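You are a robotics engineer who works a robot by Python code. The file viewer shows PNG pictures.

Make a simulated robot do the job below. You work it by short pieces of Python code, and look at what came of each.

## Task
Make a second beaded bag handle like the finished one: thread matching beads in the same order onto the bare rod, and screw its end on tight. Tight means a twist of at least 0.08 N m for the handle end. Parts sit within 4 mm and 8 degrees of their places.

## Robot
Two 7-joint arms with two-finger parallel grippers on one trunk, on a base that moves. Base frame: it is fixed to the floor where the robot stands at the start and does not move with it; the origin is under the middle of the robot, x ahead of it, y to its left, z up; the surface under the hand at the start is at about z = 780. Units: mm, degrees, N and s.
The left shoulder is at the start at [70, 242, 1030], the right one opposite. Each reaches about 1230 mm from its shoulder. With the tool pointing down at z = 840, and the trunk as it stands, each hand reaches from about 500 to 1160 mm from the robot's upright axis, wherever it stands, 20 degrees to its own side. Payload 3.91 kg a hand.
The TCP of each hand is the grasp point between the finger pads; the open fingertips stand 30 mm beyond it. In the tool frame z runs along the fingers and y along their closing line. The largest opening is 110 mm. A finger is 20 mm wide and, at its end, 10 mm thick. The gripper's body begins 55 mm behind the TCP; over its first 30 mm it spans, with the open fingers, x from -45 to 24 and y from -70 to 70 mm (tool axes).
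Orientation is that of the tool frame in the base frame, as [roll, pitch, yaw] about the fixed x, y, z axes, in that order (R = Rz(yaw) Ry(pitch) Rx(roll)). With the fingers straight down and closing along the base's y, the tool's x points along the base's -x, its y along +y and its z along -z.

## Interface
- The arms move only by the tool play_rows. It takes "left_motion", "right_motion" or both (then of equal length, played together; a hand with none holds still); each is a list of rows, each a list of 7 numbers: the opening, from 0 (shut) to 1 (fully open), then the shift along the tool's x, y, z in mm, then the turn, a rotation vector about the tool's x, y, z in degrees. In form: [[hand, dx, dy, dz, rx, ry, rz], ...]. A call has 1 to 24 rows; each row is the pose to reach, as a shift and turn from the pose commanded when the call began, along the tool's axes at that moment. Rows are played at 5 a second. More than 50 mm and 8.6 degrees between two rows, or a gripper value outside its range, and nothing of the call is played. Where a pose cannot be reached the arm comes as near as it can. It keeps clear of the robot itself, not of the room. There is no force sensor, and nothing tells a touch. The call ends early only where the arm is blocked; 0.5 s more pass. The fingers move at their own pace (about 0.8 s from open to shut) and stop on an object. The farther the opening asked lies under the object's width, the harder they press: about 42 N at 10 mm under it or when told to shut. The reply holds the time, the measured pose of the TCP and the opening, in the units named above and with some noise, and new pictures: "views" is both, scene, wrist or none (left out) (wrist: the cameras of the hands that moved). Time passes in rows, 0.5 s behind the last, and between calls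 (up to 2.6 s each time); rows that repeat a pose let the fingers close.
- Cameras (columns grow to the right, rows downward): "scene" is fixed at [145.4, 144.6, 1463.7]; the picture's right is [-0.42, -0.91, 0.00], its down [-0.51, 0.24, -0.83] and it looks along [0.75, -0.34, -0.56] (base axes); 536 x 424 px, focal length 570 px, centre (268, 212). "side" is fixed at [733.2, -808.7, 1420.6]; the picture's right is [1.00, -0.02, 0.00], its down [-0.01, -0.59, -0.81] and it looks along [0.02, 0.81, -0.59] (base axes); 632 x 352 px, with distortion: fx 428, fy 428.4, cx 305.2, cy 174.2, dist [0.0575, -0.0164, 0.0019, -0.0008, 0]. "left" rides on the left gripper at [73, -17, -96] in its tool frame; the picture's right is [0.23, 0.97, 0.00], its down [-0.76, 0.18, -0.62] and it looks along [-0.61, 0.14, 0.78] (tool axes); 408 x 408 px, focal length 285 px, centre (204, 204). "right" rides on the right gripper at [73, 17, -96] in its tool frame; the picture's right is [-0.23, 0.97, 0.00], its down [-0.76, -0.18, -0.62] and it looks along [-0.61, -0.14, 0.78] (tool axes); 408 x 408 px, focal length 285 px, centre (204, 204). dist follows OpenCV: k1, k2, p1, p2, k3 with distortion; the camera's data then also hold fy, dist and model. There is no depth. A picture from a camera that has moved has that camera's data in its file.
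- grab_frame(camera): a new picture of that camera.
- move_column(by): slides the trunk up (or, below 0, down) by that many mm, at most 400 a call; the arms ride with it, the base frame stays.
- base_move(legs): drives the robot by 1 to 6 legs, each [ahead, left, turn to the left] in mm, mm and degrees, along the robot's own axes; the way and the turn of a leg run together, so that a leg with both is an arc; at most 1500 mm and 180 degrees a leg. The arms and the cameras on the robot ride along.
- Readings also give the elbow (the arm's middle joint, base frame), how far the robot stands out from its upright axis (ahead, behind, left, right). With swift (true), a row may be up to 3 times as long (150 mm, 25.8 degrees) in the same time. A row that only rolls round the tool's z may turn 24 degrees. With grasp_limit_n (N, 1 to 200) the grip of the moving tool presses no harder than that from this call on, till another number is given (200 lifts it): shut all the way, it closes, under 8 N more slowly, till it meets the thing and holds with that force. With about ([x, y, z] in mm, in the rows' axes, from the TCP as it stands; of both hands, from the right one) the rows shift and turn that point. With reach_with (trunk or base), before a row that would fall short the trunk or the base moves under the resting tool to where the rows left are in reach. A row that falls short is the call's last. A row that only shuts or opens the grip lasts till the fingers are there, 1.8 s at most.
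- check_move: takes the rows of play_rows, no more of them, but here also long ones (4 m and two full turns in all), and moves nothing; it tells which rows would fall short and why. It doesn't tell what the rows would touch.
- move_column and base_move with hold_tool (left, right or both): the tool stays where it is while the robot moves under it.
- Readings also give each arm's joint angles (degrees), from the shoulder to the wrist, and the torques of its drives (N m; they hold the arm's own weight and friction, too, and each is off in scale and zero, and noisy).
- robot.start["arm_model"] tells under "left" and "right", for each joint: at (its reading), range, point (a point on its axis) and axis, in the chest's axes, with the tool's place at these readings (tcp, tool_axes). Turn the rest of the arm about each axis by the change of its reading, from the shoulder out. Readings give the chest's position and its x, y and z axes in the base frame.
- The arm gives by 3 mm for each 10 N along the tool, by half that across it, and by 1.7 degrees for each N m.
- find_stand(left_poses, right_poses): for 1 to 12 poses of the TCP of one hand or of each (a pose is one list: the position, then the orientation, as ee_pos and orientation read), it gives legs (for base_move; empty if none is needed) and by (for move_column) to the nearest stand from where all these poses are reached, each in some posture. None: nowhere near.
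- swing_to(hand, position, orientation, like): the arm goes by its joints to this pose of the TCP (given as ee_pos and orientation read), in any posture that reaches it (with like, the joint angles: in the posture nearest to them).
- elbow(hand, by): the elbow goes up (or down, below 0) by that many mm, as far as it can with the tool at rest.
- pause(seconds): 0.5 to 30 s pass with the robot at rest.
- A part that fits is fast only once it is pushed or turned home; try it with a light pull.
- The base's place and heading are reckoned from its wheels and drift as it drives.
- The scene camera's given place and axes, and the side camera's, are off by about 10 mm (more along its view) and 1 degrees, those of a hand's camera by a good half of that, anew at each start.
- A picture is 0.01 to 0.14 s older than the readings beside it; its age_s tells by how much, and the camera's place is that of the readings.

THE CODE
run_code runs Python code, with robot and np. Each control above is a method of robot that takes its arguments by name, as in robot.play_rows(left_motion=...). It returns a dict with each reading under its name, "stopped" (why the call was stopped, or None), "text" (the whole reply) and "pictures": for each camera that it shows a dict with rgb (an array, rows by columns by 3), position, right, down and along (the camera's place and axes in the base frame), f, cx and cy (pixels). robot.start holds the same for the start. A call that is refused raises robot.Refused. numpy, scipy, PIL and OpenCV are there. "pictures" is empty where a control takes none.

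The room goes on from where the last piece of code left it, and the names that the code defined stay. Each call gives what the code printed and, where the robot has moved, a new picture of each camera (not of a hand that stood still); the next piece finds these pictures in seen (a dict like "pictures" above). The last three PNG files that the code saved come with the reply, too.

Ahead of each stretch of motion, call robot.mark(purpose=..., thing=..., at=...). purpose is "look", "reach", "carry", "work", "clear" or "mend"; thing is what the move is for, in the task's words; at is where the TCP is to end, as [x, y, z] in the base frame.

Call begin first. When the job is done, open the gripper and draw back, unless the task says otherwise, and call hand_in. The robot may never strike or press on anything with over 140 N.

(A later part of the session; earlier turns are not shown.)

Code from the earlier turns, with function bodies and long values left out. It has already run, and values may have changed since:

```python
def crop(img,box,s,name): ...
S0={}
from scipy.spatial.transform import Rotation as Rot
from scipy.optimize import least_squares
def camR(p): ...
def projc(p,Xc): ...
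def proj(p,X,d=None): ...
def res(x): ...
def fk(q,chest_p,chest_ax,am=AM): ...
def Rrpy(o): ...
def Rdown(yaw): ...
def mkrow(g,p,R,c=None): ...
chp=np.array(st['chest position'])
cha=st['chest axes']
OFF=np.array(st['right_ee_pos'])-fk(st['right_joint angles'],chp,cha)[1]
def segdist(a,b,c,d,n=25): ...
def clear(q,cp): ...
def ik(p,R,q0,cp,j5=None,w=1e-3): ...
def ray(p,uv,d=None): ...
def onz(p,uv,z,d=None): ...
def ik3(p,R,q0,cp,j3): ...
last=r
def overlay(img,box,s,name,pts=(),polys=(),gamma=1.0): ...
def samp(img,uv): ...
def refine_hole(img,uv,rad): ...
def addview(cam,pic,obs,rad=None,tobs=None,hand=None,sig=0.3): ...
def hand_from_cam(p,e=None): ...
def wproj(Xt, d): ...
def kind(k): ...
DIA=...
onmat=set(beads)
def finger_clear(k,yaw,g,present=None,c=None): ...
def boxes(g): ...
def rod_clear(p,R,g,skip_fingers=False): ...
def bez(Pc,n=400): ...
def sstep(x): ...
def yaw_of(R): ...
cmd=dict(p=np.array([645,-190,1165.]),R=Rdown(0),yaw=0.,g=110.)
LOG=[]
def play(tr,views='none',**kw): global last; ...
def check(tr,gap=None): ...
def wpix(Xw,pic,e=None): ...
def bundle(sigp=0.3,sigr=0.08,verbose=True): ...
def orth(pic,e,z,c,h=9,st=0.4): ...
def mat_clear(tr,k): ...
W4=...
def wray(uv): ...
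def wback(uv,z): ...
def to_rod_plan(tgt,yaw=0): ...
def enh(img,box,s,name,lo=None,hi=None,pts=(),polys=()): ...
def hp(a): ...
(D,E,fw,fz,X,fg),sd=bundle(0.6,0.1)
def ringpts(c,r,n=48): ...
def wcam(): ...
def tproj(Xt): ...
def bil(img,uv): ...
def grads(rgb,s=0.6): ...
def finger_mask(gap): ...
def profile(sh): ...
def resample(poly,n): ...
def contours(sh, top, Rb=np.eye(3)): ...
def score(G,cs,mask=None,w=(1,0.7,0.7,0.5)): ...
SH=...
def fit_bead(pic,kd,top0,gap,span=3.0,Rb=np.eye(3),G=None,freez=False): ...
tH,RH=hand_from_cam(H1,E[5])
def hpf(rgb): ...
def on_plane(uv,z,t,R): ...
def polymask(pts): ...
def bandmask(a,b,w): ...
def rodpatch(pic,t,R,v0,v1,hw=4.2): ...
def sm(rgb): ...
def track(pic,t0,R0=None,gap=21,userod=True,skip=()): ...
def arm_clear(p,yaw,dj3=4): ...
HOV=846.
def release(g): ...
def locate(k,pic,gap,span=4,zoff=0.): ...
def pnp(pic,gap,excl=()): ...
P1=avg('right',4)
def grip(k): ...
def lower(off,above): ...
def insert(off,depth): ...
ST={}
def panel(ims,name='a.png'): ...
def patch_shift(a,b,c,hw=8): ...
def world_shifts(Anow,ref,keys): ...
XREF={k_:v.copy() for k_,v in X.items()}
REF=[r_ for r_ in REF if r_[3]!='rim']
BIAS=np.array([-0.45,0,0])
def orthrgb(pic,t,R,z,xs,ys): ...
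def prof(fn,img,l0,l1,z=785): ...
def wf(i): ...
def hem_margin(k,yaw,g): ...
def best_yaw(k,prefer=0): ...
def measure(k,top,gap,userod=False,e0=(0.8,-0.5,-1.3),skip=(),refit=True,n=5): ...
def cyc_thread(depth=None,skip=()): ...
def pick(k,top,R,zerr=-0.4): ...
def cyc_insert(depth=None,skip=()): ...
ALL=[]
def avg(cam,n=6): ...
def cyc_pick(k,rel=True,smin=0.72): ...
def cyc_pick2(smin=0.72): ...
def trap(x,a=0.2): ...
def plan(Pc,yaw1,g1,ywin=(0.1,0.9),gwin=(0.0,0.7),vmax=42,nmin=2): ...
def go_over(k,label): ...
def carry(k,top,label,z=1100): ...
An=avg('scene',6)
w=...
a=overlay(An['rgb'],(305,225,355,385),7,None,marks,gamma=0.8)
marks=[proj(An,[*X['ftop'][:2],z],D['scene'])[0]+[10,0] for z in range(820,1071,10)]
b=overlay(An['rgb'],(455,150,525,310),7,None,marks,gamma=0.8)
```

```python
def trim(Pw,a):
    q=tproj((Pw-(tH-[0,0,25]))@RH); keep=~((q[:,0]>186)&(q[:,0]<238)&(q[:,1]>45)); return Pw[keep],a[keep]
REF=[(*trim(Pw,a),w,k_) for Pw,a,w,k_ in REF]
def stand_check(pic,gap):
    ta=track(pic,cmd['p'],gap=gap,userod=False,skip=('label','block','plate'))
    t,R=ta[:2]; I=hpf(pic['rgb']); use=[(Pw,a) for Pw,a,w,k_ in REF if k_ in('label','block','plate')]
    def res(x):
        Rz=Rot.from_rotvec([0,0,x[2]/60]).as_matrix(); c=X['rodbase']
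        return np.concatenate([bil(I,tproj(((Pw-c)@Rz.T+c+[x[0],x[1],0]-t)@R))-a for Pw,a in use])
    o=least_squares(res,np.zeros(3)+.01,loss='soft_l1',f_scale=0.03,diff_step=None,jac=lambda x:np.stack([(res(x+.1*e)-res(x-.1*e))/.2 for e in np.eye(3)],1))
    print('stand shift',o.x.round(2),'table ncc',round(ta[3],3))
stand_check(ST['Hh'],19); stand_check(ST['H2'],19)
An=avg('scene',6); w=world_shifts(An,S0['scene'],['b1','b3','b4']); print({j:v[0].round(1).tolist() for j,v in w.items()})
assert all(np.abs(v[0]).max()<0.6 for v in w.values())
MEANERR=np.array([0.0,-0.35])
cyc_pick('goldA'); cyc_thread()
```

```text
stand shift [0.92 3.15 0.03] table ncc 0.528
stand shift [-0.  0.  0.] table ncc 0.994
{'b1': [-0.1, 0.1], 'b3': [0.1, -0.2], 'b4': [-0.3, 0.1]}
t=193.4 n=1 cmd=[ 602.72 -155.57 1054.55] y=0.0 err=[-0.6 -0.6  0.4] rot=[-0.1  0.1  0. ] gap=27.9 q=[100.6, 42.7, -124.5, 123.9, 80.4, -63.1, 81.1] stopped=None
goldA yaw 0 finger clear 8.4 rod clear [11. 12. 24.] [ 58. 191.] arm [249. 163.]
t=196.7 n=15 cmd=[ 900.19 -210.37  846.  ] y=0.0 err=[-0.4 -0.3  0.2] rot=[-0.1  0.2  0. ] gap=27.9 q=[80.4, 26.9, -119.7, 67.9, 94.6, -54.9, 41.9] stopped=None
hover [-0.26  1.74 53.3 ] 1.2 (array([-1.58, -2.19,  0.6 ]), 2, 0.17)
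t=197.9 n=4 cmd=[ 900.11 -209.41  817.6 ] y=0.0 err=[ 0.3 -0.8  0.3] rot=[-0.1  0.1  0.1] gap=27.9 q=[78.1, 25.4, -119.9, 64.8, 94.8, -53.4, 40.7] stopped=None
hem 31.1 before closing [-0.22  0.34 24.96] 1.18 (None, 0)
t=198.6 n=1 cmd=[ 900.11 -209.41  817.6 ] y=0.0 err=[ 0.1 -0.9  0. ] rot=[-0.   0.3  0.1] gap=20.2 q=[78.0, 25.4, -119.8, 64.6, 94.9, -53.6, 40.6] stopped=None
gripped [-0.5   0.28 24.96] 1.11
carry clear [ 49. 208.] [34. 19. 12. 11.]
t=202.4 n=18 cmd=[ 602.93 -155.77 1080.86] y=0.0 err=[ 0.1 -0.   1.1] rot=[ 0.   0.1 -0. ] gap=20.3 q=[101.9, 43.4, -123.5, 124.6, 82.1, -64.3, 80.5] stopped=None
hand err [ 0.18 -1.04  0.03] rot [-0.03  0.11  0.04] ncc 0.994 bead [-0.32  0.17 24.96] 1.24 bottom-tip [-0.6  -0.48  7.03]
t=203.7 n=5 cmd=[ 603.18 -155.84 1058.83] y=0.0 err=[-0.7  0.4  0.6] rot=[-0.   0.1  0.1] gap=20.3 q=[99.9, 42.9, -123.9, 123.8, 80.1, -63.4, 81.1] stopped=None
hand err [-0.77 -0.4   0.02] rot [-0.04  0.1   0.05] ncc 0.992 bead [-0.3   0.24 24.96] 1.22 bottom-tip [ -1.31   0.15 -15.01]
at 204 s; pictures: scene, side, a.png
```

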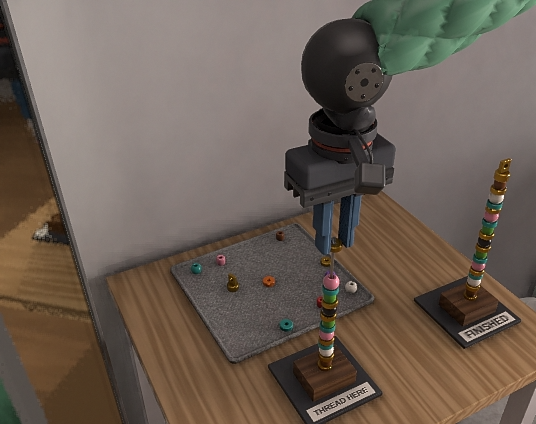

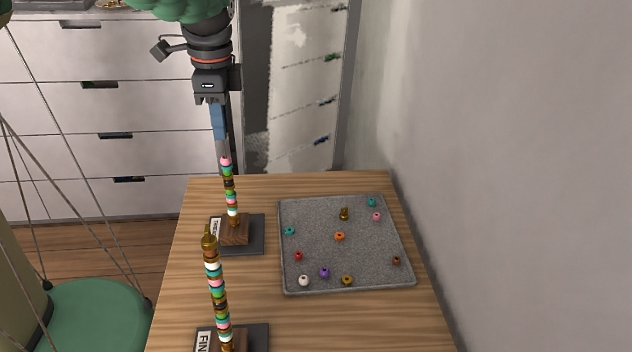

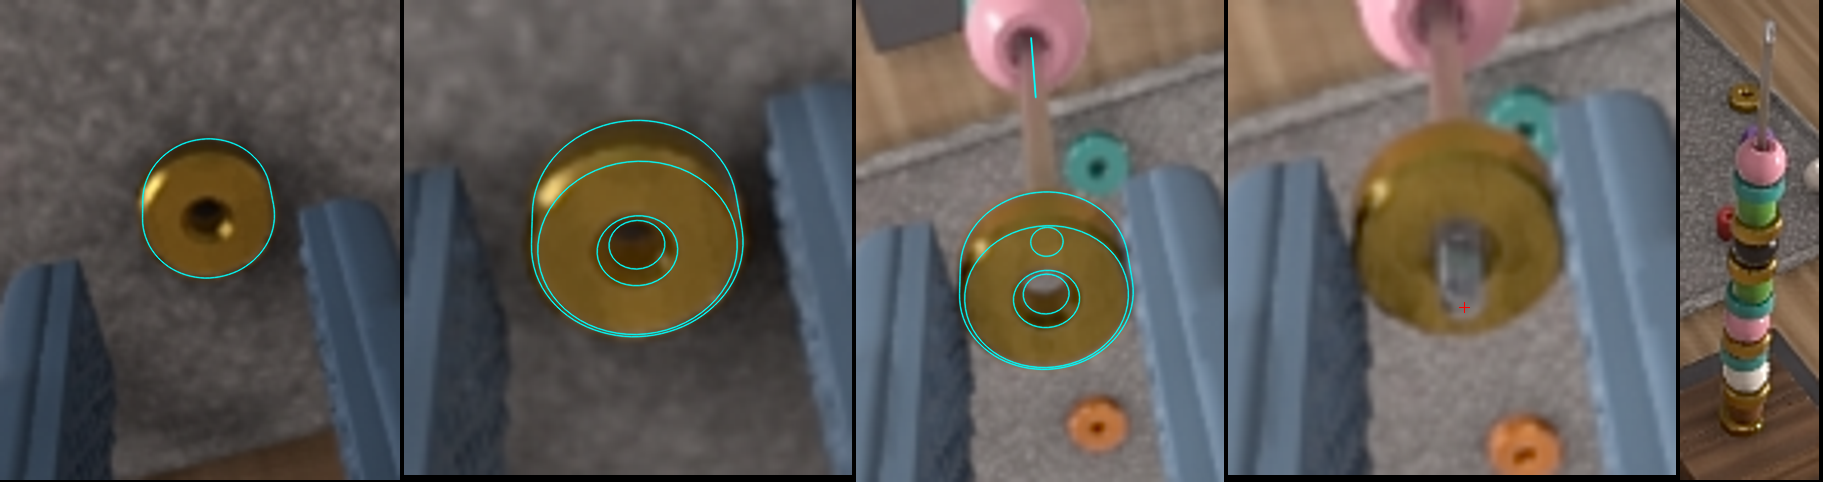

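```python
STACK=988
def rod_clear(p,R,g,skip_fingers=False):
    out=[]
    for c,top,st_ in[(X['rodtop'],X['rodtop'][2],STACK),(X['ftop'],1068,1068)]:
        z=np.linspace(800,top,80); rad=np.where(z<=st_,10.5,2); Pw=np.c_[np.tile(c[:2],(80,1)),z]; Q=(Pw-p)@R; m=1e9
        for b in boxes(g)[2 if skip_fingers else 0:]:
            b=np.array(b); m=min(m,(np.linalg.norm(np.maximum(np.maximum(b[:,0]-Q,Q-b[:,1]),0),axis=1)-rad).min())
        out.append(m)
    return out
def best_yaw(k,prefer=0):
    g=DIA[kind(k)]+8; best=None
    for y in range(-85,96,5):
        fc=finger_clear(k,y,g); rc=min(rod_clear(np.r_[X[k][:2],816],Rdown(y),g))
        s=min(fc,8)*10+min(rc,28)*3-abs(y-prefer)*0.3+(30 if SH[kind(k)]['t']=='disc' and hem_margin(k,y,g)>1 else 0)
        if best is None or s>best[0]: best=(s,y,fc,rc)
    return best[1:]
def carry_plan(top,z):
    err=(0.0,-0.35)
    tgt=np.array([X['rodtop'][0]+top[0]-err[0]+BIAS[0],X['rodtop'][1]-err[1],z])
    p0=cmd['p']; d=p0[:2]-tgt[:2]; u=d/np.linalg.norm(d); far=max(0,790-p0[0])
    tr=plan([[p0[0],p0[1],900],[p0[0]+far*0.5,p0[1],1010],[*(tgt[:2]+d*0.85+[far*0.4,0]),1145],[*(tgt[:2]+u*10),1140],[*tgt[:2],1125],tgt],0,0,ywin=(0.3 if far>60 else 0.09,0.88))
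    c=np.array([rod_clear(pp,Rdown(yy),20) for gg,pp,yy in tr]); away=np.array([np.linalg.norm(pp[:2]-tgt[:2])>25 for gg,pp,yy in tr])
    print('carry clear',c[away].min(0).round(),c[~away,0].round())
    assert c[away,0].min()>22 and c[:,1].min()>30 and c[:,0].min()>8
    return tr,tgt
def carry(k,top,label,z=1100):
    tr,tgt=carry_plan(top,z)
    robot.mark(purpose="carry",thing=label+" onto the rod",at=[float(tgt[0]),float(tgt[1]),1056.])
    play(tr,views='wrist')
print(best_yaw('tealD'))
sv=dict(cmd); cmd.update(p=np.r_[X['tealD'][:2],819.6],yaw=best_yaw('tealD')[0]); 
try: carry_plan([0,0,27],1083)
finally: cmd.update(sv)
cyc_pick('tealD'); cyc_thread()
```

```text
(-30, np.float64(43.50243558345062), np.float64(30.185094507564045))
carry clear [ 30. 204.] [45. 25. 15. 13.]
t=204.4 n=1 cmd=[ 603.18 -155.84 1058.83] y=0.0 err=[0.  0.2 0.5] rot=[-0.   0.1  0.1] gap=29.4 q=[100.0, 43.0, -123.9, 123.7, 80.2, -63.5, 80.9] stopped=None
tealD yaw -30 finger clear 43.5 rod clear [12. 14.] [ 27. 203.] arm [104. 122.]
t=207.1 n=11 cmd=[ 717.03 -152.7   846.  ] y=-30.0 err=[0.1 0.5 1.2] rot=[ 0.17 -0.1   0.2 ] gap=29.4 q=[83.3, 32.4, -125.4, 96.2, 77.3, -51.9, 100.0] stopped=None
hover [ 0.11  0.24 53.3 ] 1.11 (None, 1)
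t=208.1 n=4 cmd=[ 717.   -152.46  819.6 ] y=-30.0 err=[-0.4  0.3  1. ] rot=[0.14 0.04 0.2 ] gap=29.4 q=[81.1, 31.6, -125.2, 94.0, 76.4, -50.9, 99.5] stopped=None
hem -7.5 before closing [ 1.33  0.16 26.96] 0.93 (None, 0)
t=209.3 n=1 cmd=[ 717.   -152.46  819.6 ] y=-30.0 err=[ 0.3  1.4 -0.6] rot=[0.1  0.17 0.2 ] gap=20.0 q=[81.1, 31.7, -125.1, 93.9, 76.6, -51.0, 99.3] stopped=None
gripped [ 0.78  0.45 26.96] 0.91
carry clear [ 31. 206.] [44. 25. 14. 13.]
t=213.2 n=14 cmd=[ 604.31 -155.82 1082.56] y=0.0 err=[ 1.3  0.1 -0.3] rot=[0.3 0.2 0.2] gap=20.0 q=[102.1, 43.6, -123.1, 124.5, 82.7, -64.5, 79.9] stopped=None
hand err [ 1.47 -0.39 -0.14] rot [0.22 0.12 0.21] ncc 0.994 bead [ 0.73  0.1  26.96] 1.24 bottom-tip [0.99 0.19 6.87]
t=214.5 n=5 cmd=[ 603.67 -156.04 1060.69] y=0.0 err=[ 1.3 -0.7  0. ] rot=[0.3 0.2 0.2] gap=20.0 q=[100.2, 43.3, -123.6, 123.8, 80.6, -63.6, 80.3] stopped=None
hand err [ 0.64 -1.04 -0.33] rot [0.18 0.11 0.24] ncc 0.993 bead [ 0.85  0.14 26.96] 1.27 bottom-tip [ -0.58  -0.66 -15.2 ]
at 215 s; pictures: scene, side, a.png
```

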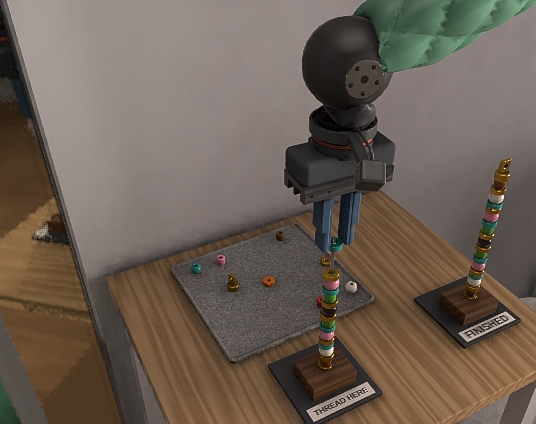

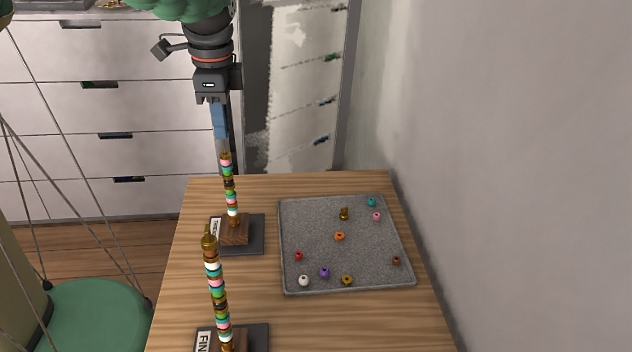

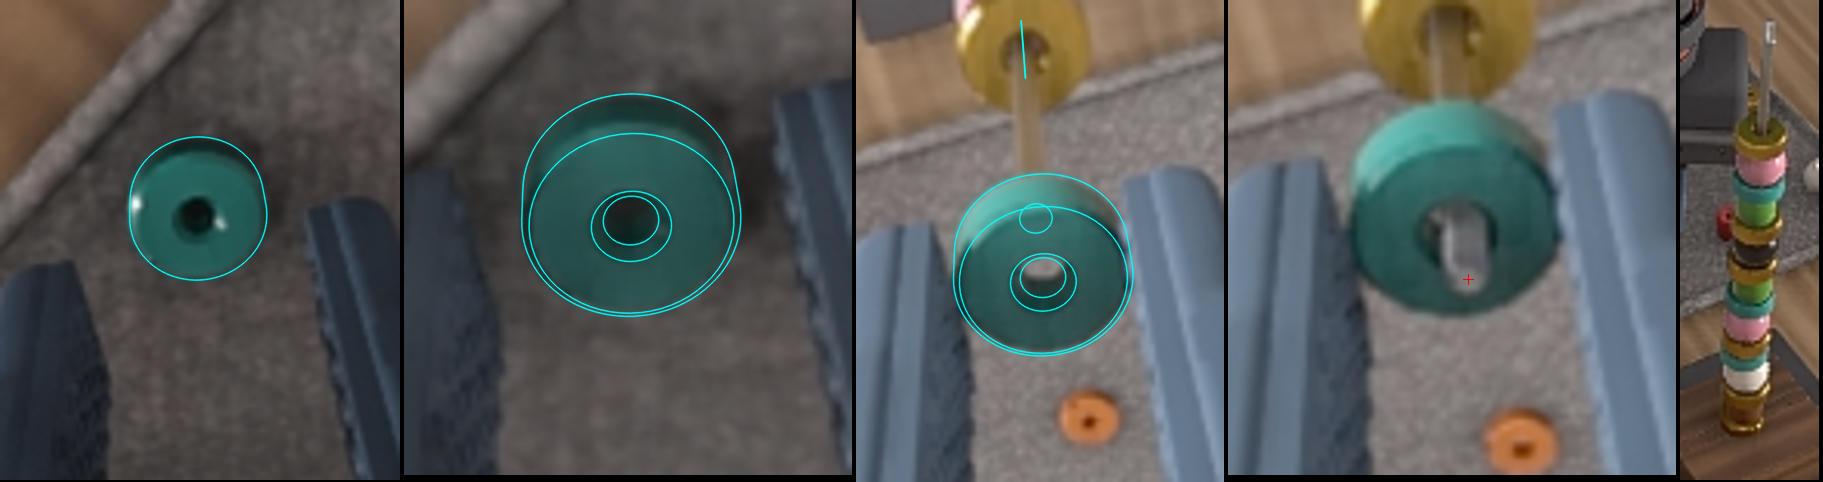

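```python
lg=[l for c_,l in LOG if abs(c_['p'][2]-846)<.1][-1]
q=np.array(lg['right_joint angles']); pts,tc,Rr,_=fk(q,np.array(lg['chest position']),lg['chest axes']); o_=np.array(lg['right_ee_pos'])-tc; print(o_,OFF); pts=pts+o_
print(pts.round())
pic=ST['stack']; pl=[]; mk=[]
w_=pts[5]; ax=pts[4]-pts[5]; ax/=np.linalg.norm(ax)
for s_ in range(0,400,50):
    c=w_+ax*s_; v=c-pic['position']; n=np.cross(ax,v); n/=np.linalg.norm(n)
    mk+= [proj(pic,c+n*r_,D['scene'])[0] for r_ in(-60,-50,-40,-30,0,30,40,50,60)]
overlay(pic['rgb'],(220,0,536,300),4,'a.png',mk)
cpn=np.array(last['chest position']); 
for j3 in(-121,-124,-127,-132,-140):
    for z in(819,846,880):
        q,e=ik3(np.r_[X['whiteA'][:2],z],Rdown(0),np.array(lg['right_joint angles']),chp+[0,0,400],j3)
        P_,tc,_,_=fk(q,chp+[0,0,400],cha); P_=P_+OFF; ax=P_[4]-P_[5]; ax/=np.linalg.norm(ax); d=X['ftop']-P_[5]
        print(j3,z,'along',round(d@ax),'dist',round(np.linalg.norm(d-ax*(d@ax))),'elbow z',round(P_[3][2]),end=' | ')
    print()
print([(round(c_['p'][0]),round(c_['p'][1]),l['right_joint angles'][2]) for c_,l in LOG if c_['p'][2]<821 and c_['g']>1])
```

```text
[ 3.35 -1.11 -5.59] [10.98 -0.46 -8.34]
[[  80. -154. 1426.]
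 [  80. -241. 1427.]
 [ 216. -328. 1411.]
 [ 547. -505. 1350.]
 [ 623. -404. 1245.]
 [ 716. -152. 1037.]
 [ 716. -152.  982.]]
-121 819 along 180 dist 71 elbow z 1322 | -121 846 along 165 dist 88 elbow z 1338 | -121 880 along 149 dist 111 elbow z 1358 | 
-124 819 along 177 dist 77 elbow z 1333 | -124 846 along 162 dist 93 elbow z 1349 | -124 880 along 145 dist 115 elbow z 1370 | 
-127 819 along 175 dist 83 elbow z 1344 | -127 846 along 159 dist 99 elbow z 1361 | -127 880 along 141 dist 120 elbow z 1382 | 
-132 819 along 170 dist 92 elbow z 1362 | -132 846 along 154 dist 107 elbow z 1380 | -132 880 along 134 dist 128 elbow z 1402 | 
-140 819 along 160 dist 108 elbow z 1392 | -140 846 along 143 dist 121 elbow z 1411 | -140 880 along 121 dist 140 elbow z 1435 | 
[(821, -203, -124.3), (867, -186, -122.7), (785, -168, -123.5), (795, -109, -121.8), (808, -238, -123.4), (710, -66, -124.8), (902, -159, -118.1), (752, -95, -123.5), (866, -155, -120.3), (873, -113, -119.2), (752, -173, -124.4), (842, -56, -120.3), (881, -283, -119.4), (849, -248, -121.3), (884, -246, -120.0), (900, -209, -119.9), (717, -152, -125.2)]
at 215 s; pictures: a.png
```

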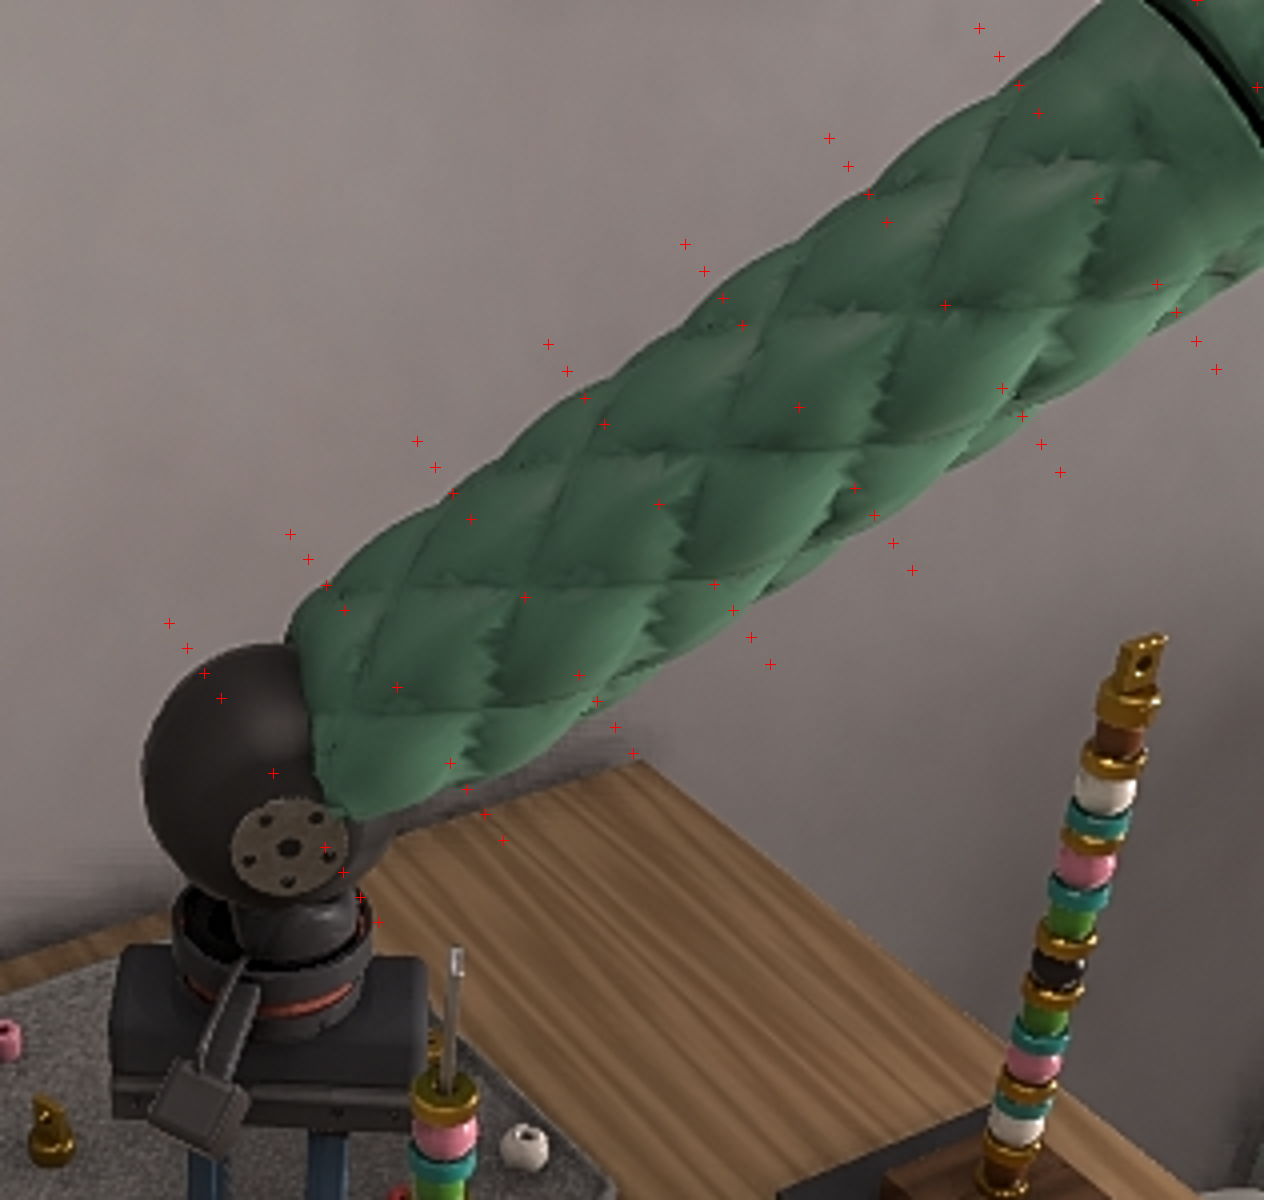

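```python
STACK=996
def go_over(k,label,acmin=64):
    y,fc,rc=best_yaw(k); b=X[k]; p=cmd['p']; g=DIA[kind(k)]+8
    if abs(g-cmd['g'])<3.5: g=cmd['g']
    xy=b[:2]+np.array([0.8,0.7])
    far=max(0,790-b[0])
    tr=plan([p+[34,0,20],[xy[0]+far*0.5,xy[1],1085],[xy[0]+far*0.3,xy[1],960],[*xy,900],[*xy,HOV]],y,g,ywin=(0.12,0.93))
    c=np.array([rod_clear(pp,Rdown(yy),gg) for gg,pp,yy in tr]); ac=arm_clear(np.r_[xy,HOV],y)
    away=np.array([np.linalg.norm(pp[:2]-p[:2])>45 for gg,pp,yy in tr])
    print(k,'yaw',y,'finger clear',round(fc,1),'rod clear',c[~away,0].round(),c[away].min(0).round(),'arm',ac)
    assert c[:,0].min()>3 and c[away,0].min()>20 and c[:,1].min()>30 and ac.min()>80
    robot.mark(purpose="reach",thing=label,at=[float(b[0]),float(b[1]),818.])
    play(tr,views='wrist')
k='whiteA'; ST.clear(); ST.update(k=k,label='bead 17 (white round bead)',ims=[])
release(27); go_over(k,ST['label'])
print(arm_clear(np.r_[X[k][:2],819],cmd['yaw'],0),arm_clear(np.r_[X[k][:2],819],cmd['yaw'],1.5),last['right_elbow'])
```

```text
t=215.1 n=1 cmd=[ 603.67 -156.04 1060.69] y=0.0 err=[0.8 0.4 1.5] rot=[0.3 0.3 0.2] gap=27.0 q=[100.2, 43.2, -123.5, 123.7, 80.8, -63.6, 80.3] stopped=None
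whiteA yaw 0 finger clear 19.5 rod clear [11.  7. 24.] [55. 85.] arm [192.  85.]
t=218.1 n=13 cmd=[ 743.84 -288.    846.  ] y=0.0 err=[ 1.7 -0.6  0.5] rot=[0.4 0.3 0.2] gap=27.0 q=[82.4, 43.1, -123.1, 93.2, 80.3, -52.0, 54.9] stopped=None
[192.  75.] [192.  72.] [480.4, -589.2, 1352.9]
at 218 s; pictures: scene, right, side
```

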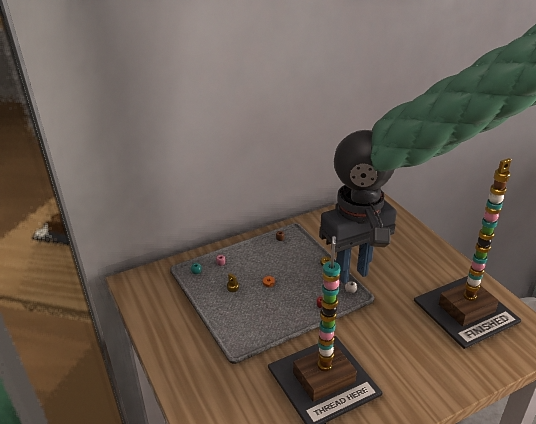

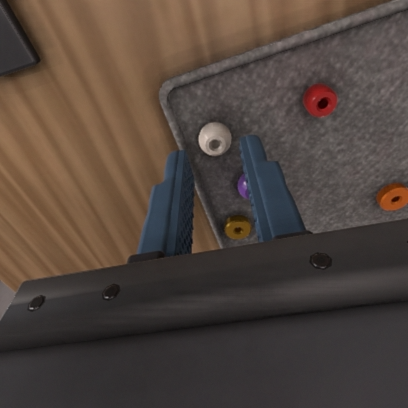

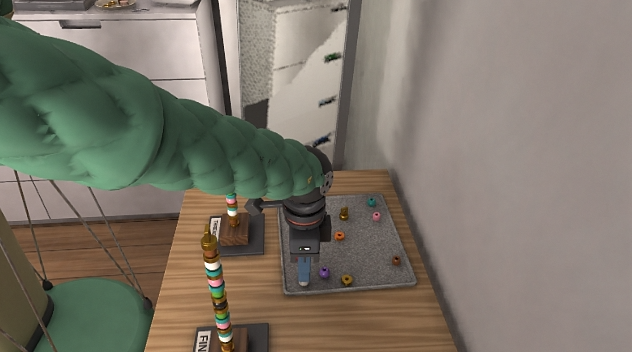

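```python
cyc_pick2(); cyc_thread()
```

```text
hover [ 0.78  0.61 45.1 ] 1.47 (array([-0.67, -1.54,  0.98]), 2, 0.1)
t=219.4 n=4 cmd=[ 743.57 -287.7   819.6 ] y=0.0 err=[-1.   0.1  0.8] rot=[0.4 0.3 0.2] gap=27.0 q=[80.1, 42.1, -122.8, 91.0, 79.5, -50.7, 54.7] stopped=None
hem -4.2 before closing [-0.23  0.32 18.76] 1.31 (None, 0)
t=220.5 n=1 cmd=[ 743.57 -287.7   819.6 ] y=0.0 err=[-1.2 -0.2  0.3] rot=[ 0.3 -0.1 -0.1] gap=18.9 q=[80.5, 41.8, -123.7, 91.2, 79.3, -49.9, 55.7] stopped=None
gripped [-1.24  0.1  18.76] 1.23
carry clear [53. 85.] [41. 24. 14. 13.]
t=223.9 n=15 cmd=[ 602.28 -155.82 1082.96] y=0.0 err=[-0.4 -1.6  0.6] rot=[ 0.3 -0.2 -0.1] gap=18.9 q=[99.2, 45.2, -119.1, 125.1, 81.4, -67.6, 80.1] stopped=None
hand err [ 0.6  -1.4   1.13] rot [ 0.16 -0.15 -0.15] ncc 0.993 bead [-1.26 -0.02 18.76] 1.2 bottom-tip [ 0.25 -0.97  8.14]
t=225.5 n=6 cmd=[ 601.91 -155.69 1053.02] y=0.0 err=[-0.3 -0.5  0.1] rot=[ 0.3 -0.1 -0.1] gap=18.9 q=[97.3, 44.4, -120.7, 124.0, 78.9, -65.7, 80.8] stopped=None
hand err [-0.16 -1.35 -0.64] rot [ 0.16 -0.16 -0.13] ncc 0.992 bead [-0.85  0.14 18.76] 1.2 bottom-tip [ -1.28  -0.63 -23.57]
at 225 s; pictures: scene, right, side, a.png
```

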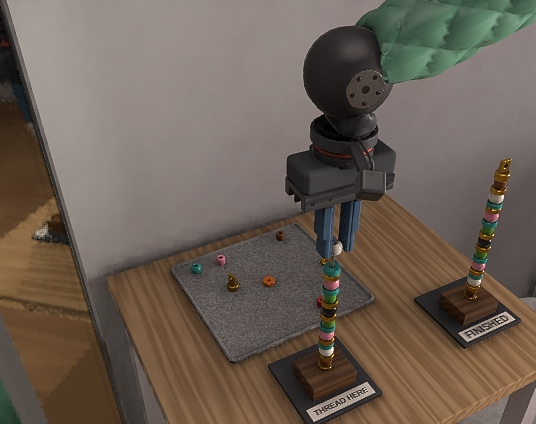

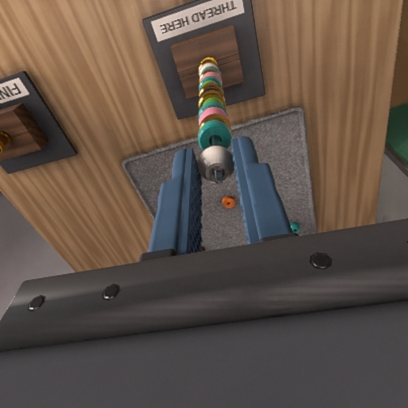

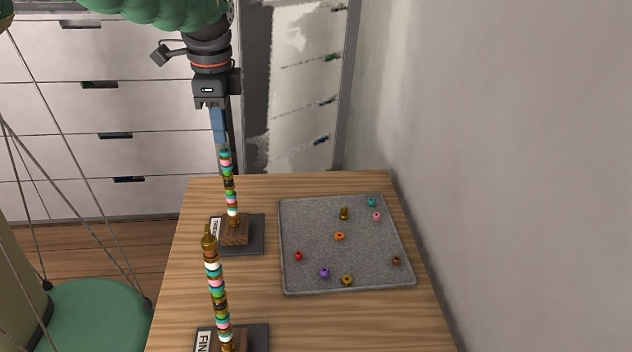

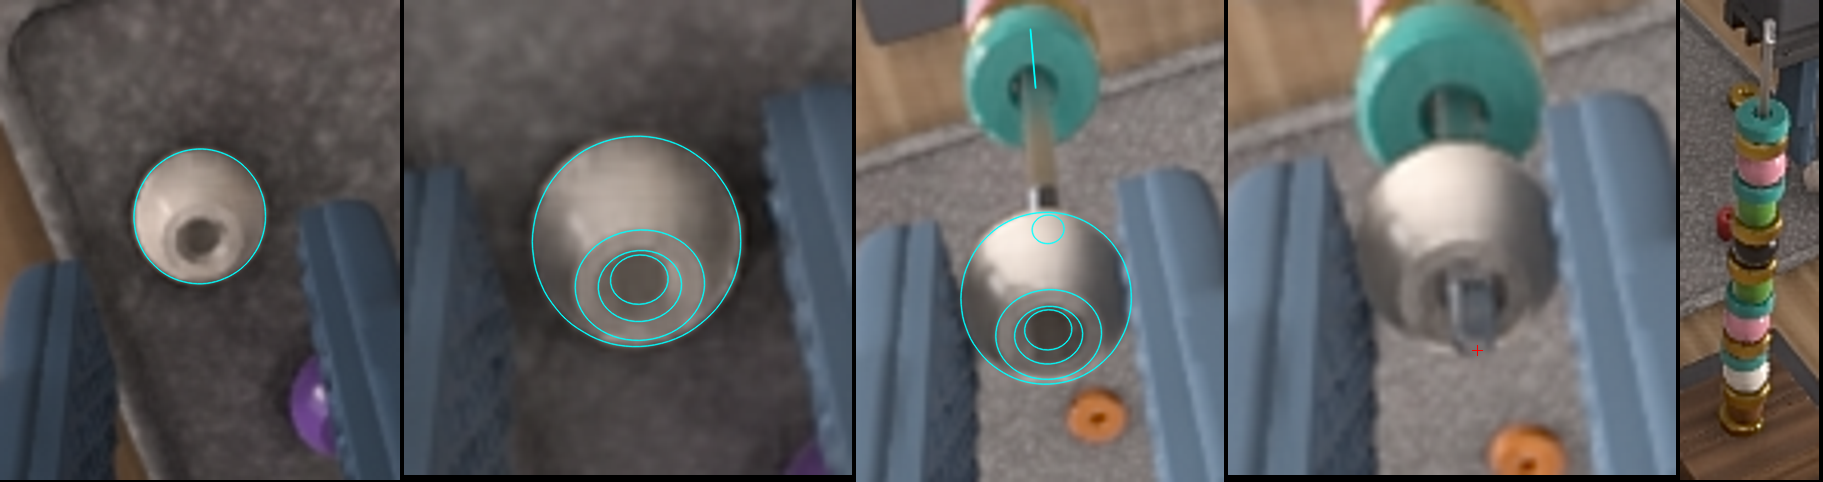

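```python
STACK=1012
cyc_pick('goldB'); cyc_thread()
```

```text
t=226.0 n=1 cmd=[ 601.91 -155.69 1053.02] y=0.0 err=[ 0.3 -0.1  0.1] rot=[ 0.3 -0.1 -0.1] gap=28.0 q=[97.2, 44.3, -120.6, 123.9, 79.0, -65.7, 80.8] stopped=None
goldB yaw -80 finger clear 8.1 rod clear [ 8. 10.  8. 20.] [ 41. 147.] arm [250. 120.]
t=230.0 n=19 cmd=[ 823.83 -286.19  846.  ] y=-80.0 err=[-0.1 -0.  -0.5] rot=[-0.13  0.18  0.1 ] gap=28.0 q=[81.3, 38.1, -119.9, 81.5, 87.1, -54.1, 126.2] stopped=None
hover [ 1.21 -0.34 53.3 ] 1.3 (None, 1)
t=231.3 n=4 cmd=[ 823.61 -285.88  817.6 ] y=-80.0 err=[-0.   0.2 -0.4] rot=[-0.13  0.18  0.2 ] gap=28.0 q=[78.9, 37.0, -119.4, 79.2, 86.5, -52.8, 125.7] stopped=None
hem 2.8 before closing [-0.33  0.55 24.96] 1.35 (None, 0)
t=232.4 n=1 cmd=[ 823.61 -285.88  817.6 ] y=-80.0 err=[-0.   0.1 -0.5] rot=[-0.39 -0.07  0.2 ] gap=19.9 q=[78.9, 37.1, -119.5, 79.3, 86.1, -52.7, 126.0] stopped=None
gripped [-0.77 -0.22 24.96] 1.26
carry clear [ 58. 147.] [43. 30. 17. 12. 12.]
t=236.6 n=19 cmd=[ 602.75 -155.82 1080.86] y=0.0 err=[ 0.4 -0.1  0.6] rot=[ 0.1 -0.2 -0.3] gap=19.9 q=[98.8, 45.1, -118.9, 124.8, 81.3, -67.7, 80.2] stopped=None
hand err [ 0.77 -0.16  0.79] rot [ 0.09 -0.04 -0.18] ncc 0.994 bead [-0.4   0.01 24.96] 1.25 bottom-tip [-0.03  0.25  7.79]
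t=237.9 n=5 cmd=[ 602.76 -155.92 1058.06] y=0.0 err=[-0.4 -0.5 -1. ] rot=[ 0.1 -0.1 -0.3] gap=19.9 q=[96.7, 44.7, -119.5, 124.0, 79.1, -66.7, 80.5] stopped=None
hand err [-0.27 -1.17 -0.99] rot [ 0.08 -0.05 -0.17] ncc 0.992 bead [-0.35  0.05 24.96] 1.27 bottom-tip [ -1.11  -0.83 -16.78]
at 238 s; pictures: scene, right, side, a.png
```

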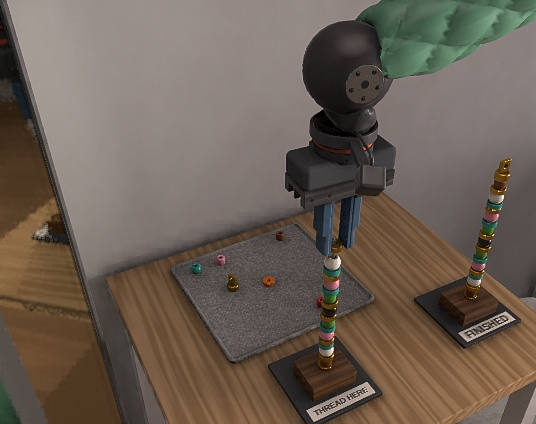

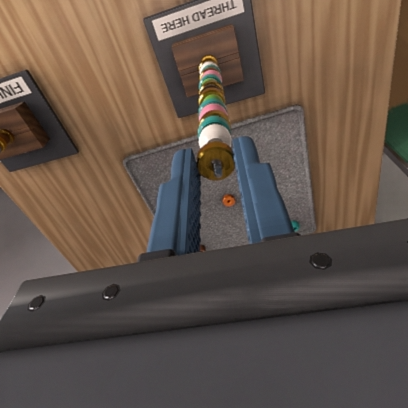

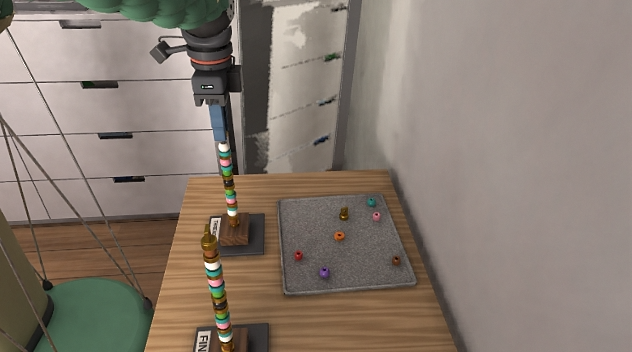

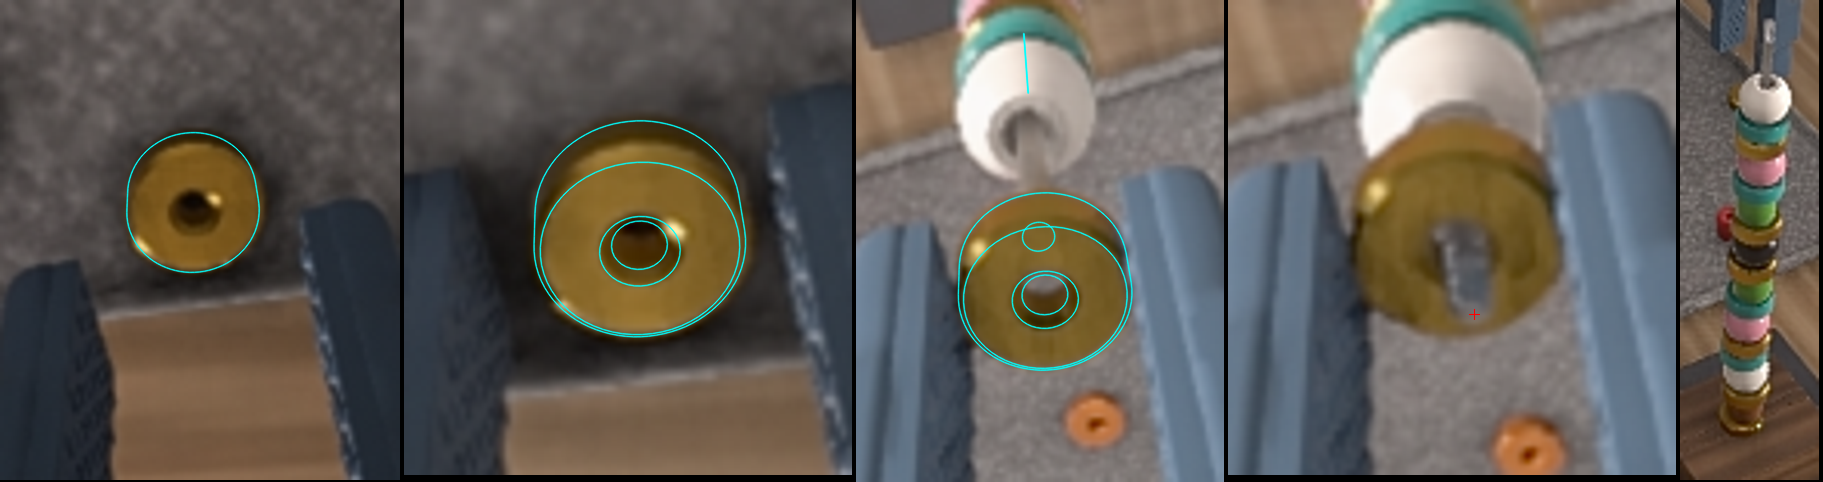

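```python
STACK=1019
cyc_pick('brownA')
pic=ST['stack']
overlay(pic['rgb'],(315,228,352,285),16,'b.png',[proj(pic,[*X['rodtop'][:2],z],D['scene'])[0] for z in(1010,1020,1030,1040)],gamma=0.8)
cyc_thread(depth=18)
```

```text
t=238.4 n=1 cmd=[ 602.76 -155.92 1058.06] y=0.0 err=[ 1.1 -0.3  0.6] rot=[ 0.1 -0.1 -0.3] gap=25.9 q=[96.8, 44.7, -119.5, 123.9, 79.3, -66.7, 80.4] stopped=None
brownA yaw 0 finger clear 95.4 rod clear [ 7.  9. 18.] [ 47. 185.] arm [281. 167.]
t=242.6 n=16 cmd=[ 924.12 -243.2   846.  ] y=0.0 err=[-0.3  1.3 -0.4] rot=[ 0.1 -0.1 -0.3] gap=25.9 q=[78.5, 28.1, -115.5, 63.7, 94.2, -57.3, 37.0] stopped=None
hover [-0.78 -0.02 47.2 ] 0.97 (None, 1)
t=243.9 n=4 cmd=[ 924.36 -243.14  818.8 ] y=0.0 err=[0.  0.  1.3] rot=[ 0.2  0.2 -0.2] gap=25.9 q=[76.5, 26.6, -115.8, 60.5, 94.8, -55.8, 35.5] stopped=None
hem 10.2 before closing [ 0.11  0.18 20.06] 0.93 (None, 0)
t=245.0 n=1 cmd=[ 924.36 -243.14  818.8 ] y=0.0 err=[-0.2  0.3  1. ] rot=[ 0.1  0.1 -0.2] gap=15.4 q=[76.5, 26.6, -115.8, 60.5, 94.6, -55.9, 35.7] stopped=None
gripped [-0.03 -0.25 20.06] 1.01
carry clear [ 47. 201.] [33. 19. 13. 12.]
t=249.1 n=19 cmd=[ 603.5  -155.82 1082.16] y=0.0 err=[-0.5 -0.9  1. ] rot=[ 0.2  0.2 -0.2] gap=15.3 q=[99.6, 45.3, -119.0, 125.1, 82.1, -67.9, 79.9] stopped=None
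hand err [-0.4  -1.56  1.26] rot [ 0.05  0.1  -0.18] ncc 0.993 bead [ 0.01 -0.03 20.06] 1.34 bottom-tip [-0.96 -1.2   8.26]
t=250.6 n=5 cmd=[ 603.78 -155.59 1055.89] y=0.0 err=[-0.3 -1.7  1. ] rot=[ 0.2  0.2 -0.2] gap=15.3 q=[97.1, 44.5, -120.1, 123.8, 79.3, -66.3, 80.4] stopped=None
hand err [-0.22 -1.46  0.6 ] rot [ 0.04  0.06 -0.15] ncc 0.993 bead [ 0.08 -0.19 20.06] 1.36 bottom-tip [ -0.53  -1.04 -18.66]
at 251 s; pictures: scene, right, side, b.png, a.png
```

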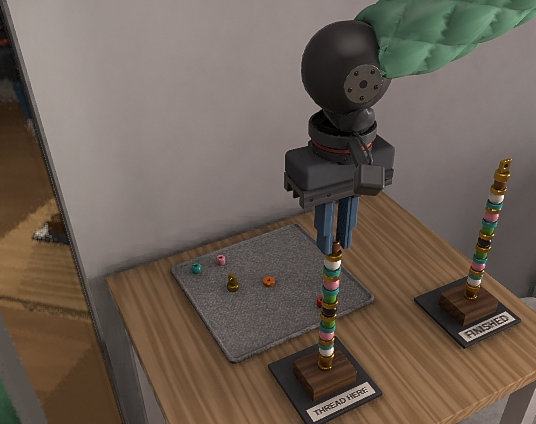

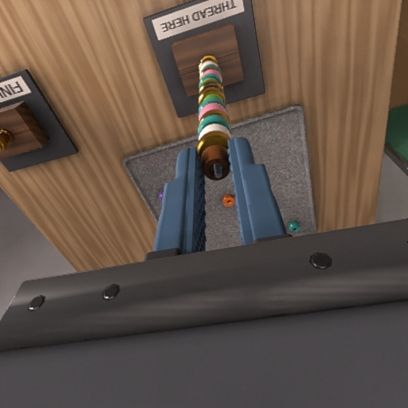

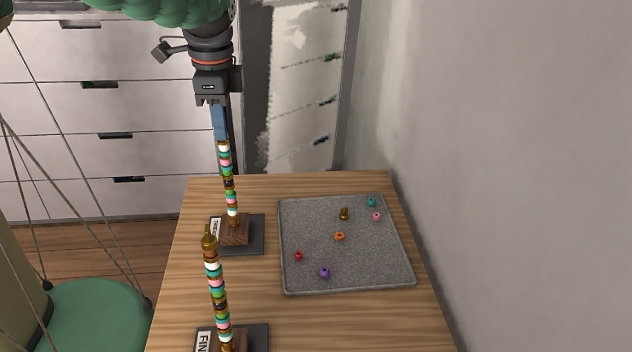

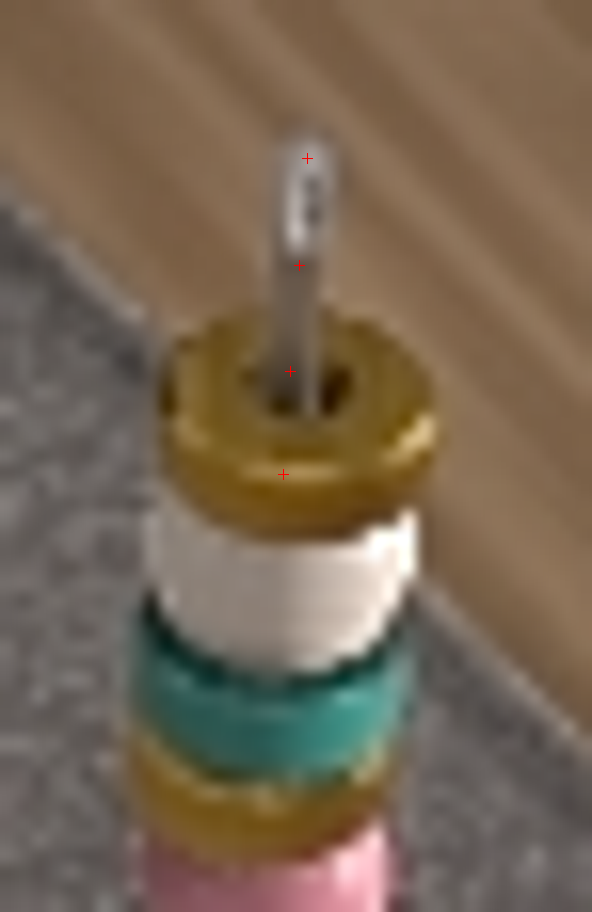

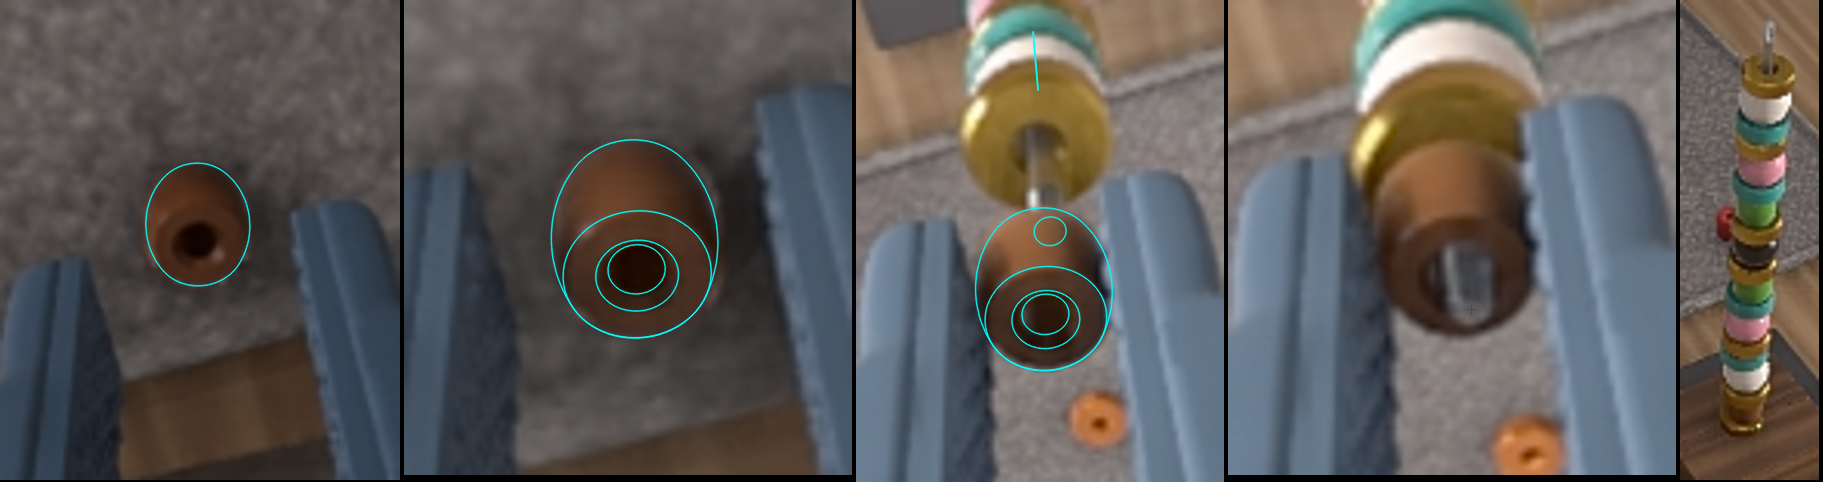

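```python
capc=np.array([836,-112,800.])
cands=[(dict(p=np.array([784.17,-167.81,846.])+[-1.29,-.4,-.92]),'goldE',P1),(dict(p=hand_from_cam(W4,E[4])[0]),'W4',W4)]+[(c_,k_,d) for c_,k_,d in ALL if c_['p'][2]<900]
ims=[]
for c_,k_,d in cands:
    R=hand_from_cam(d)[1]; q=tproj((capc-c_['p'])@R)[0]; Q_=(capc-c_['p'])@R
    if 25<q[0]<383 and 25<q[1]<235 and len(ims)<8:
        print(k_,c_['p'].round(),q.round()); u0,v0=int(q[0])-35,max(int(q[1])-35,0)
        ims.append(overlay(d['rgb'],(u0,v0,u0+70,v0+70),6,None,gamma=0.7))
panel(ims[:4],'a.png')
An=avg('scene',8); Bn=avg('side',8)
panel([overlay(An['rgb'],(218,266,248,298),20,None,gamma=0.7),overlay(Bn['rgb'],(332,201,357,226),25,None,gamma=0.7),overlay(An['rgb'],(488,152,520,190),17,None,gamma=0.7)],'b.png')
```

```text
goldE [ 783. -168.  845.] [313. 199.]
W4 [ 865. -187.  816.] [336. 228.]
black [ 752. -174.  846.] [369. 185.]
goldD [842. -58. 846.] [202. 216.]
tealD [ 717. -153.  846.] [367. 220.]
at 251 s; pictures: a.png, b.png
```

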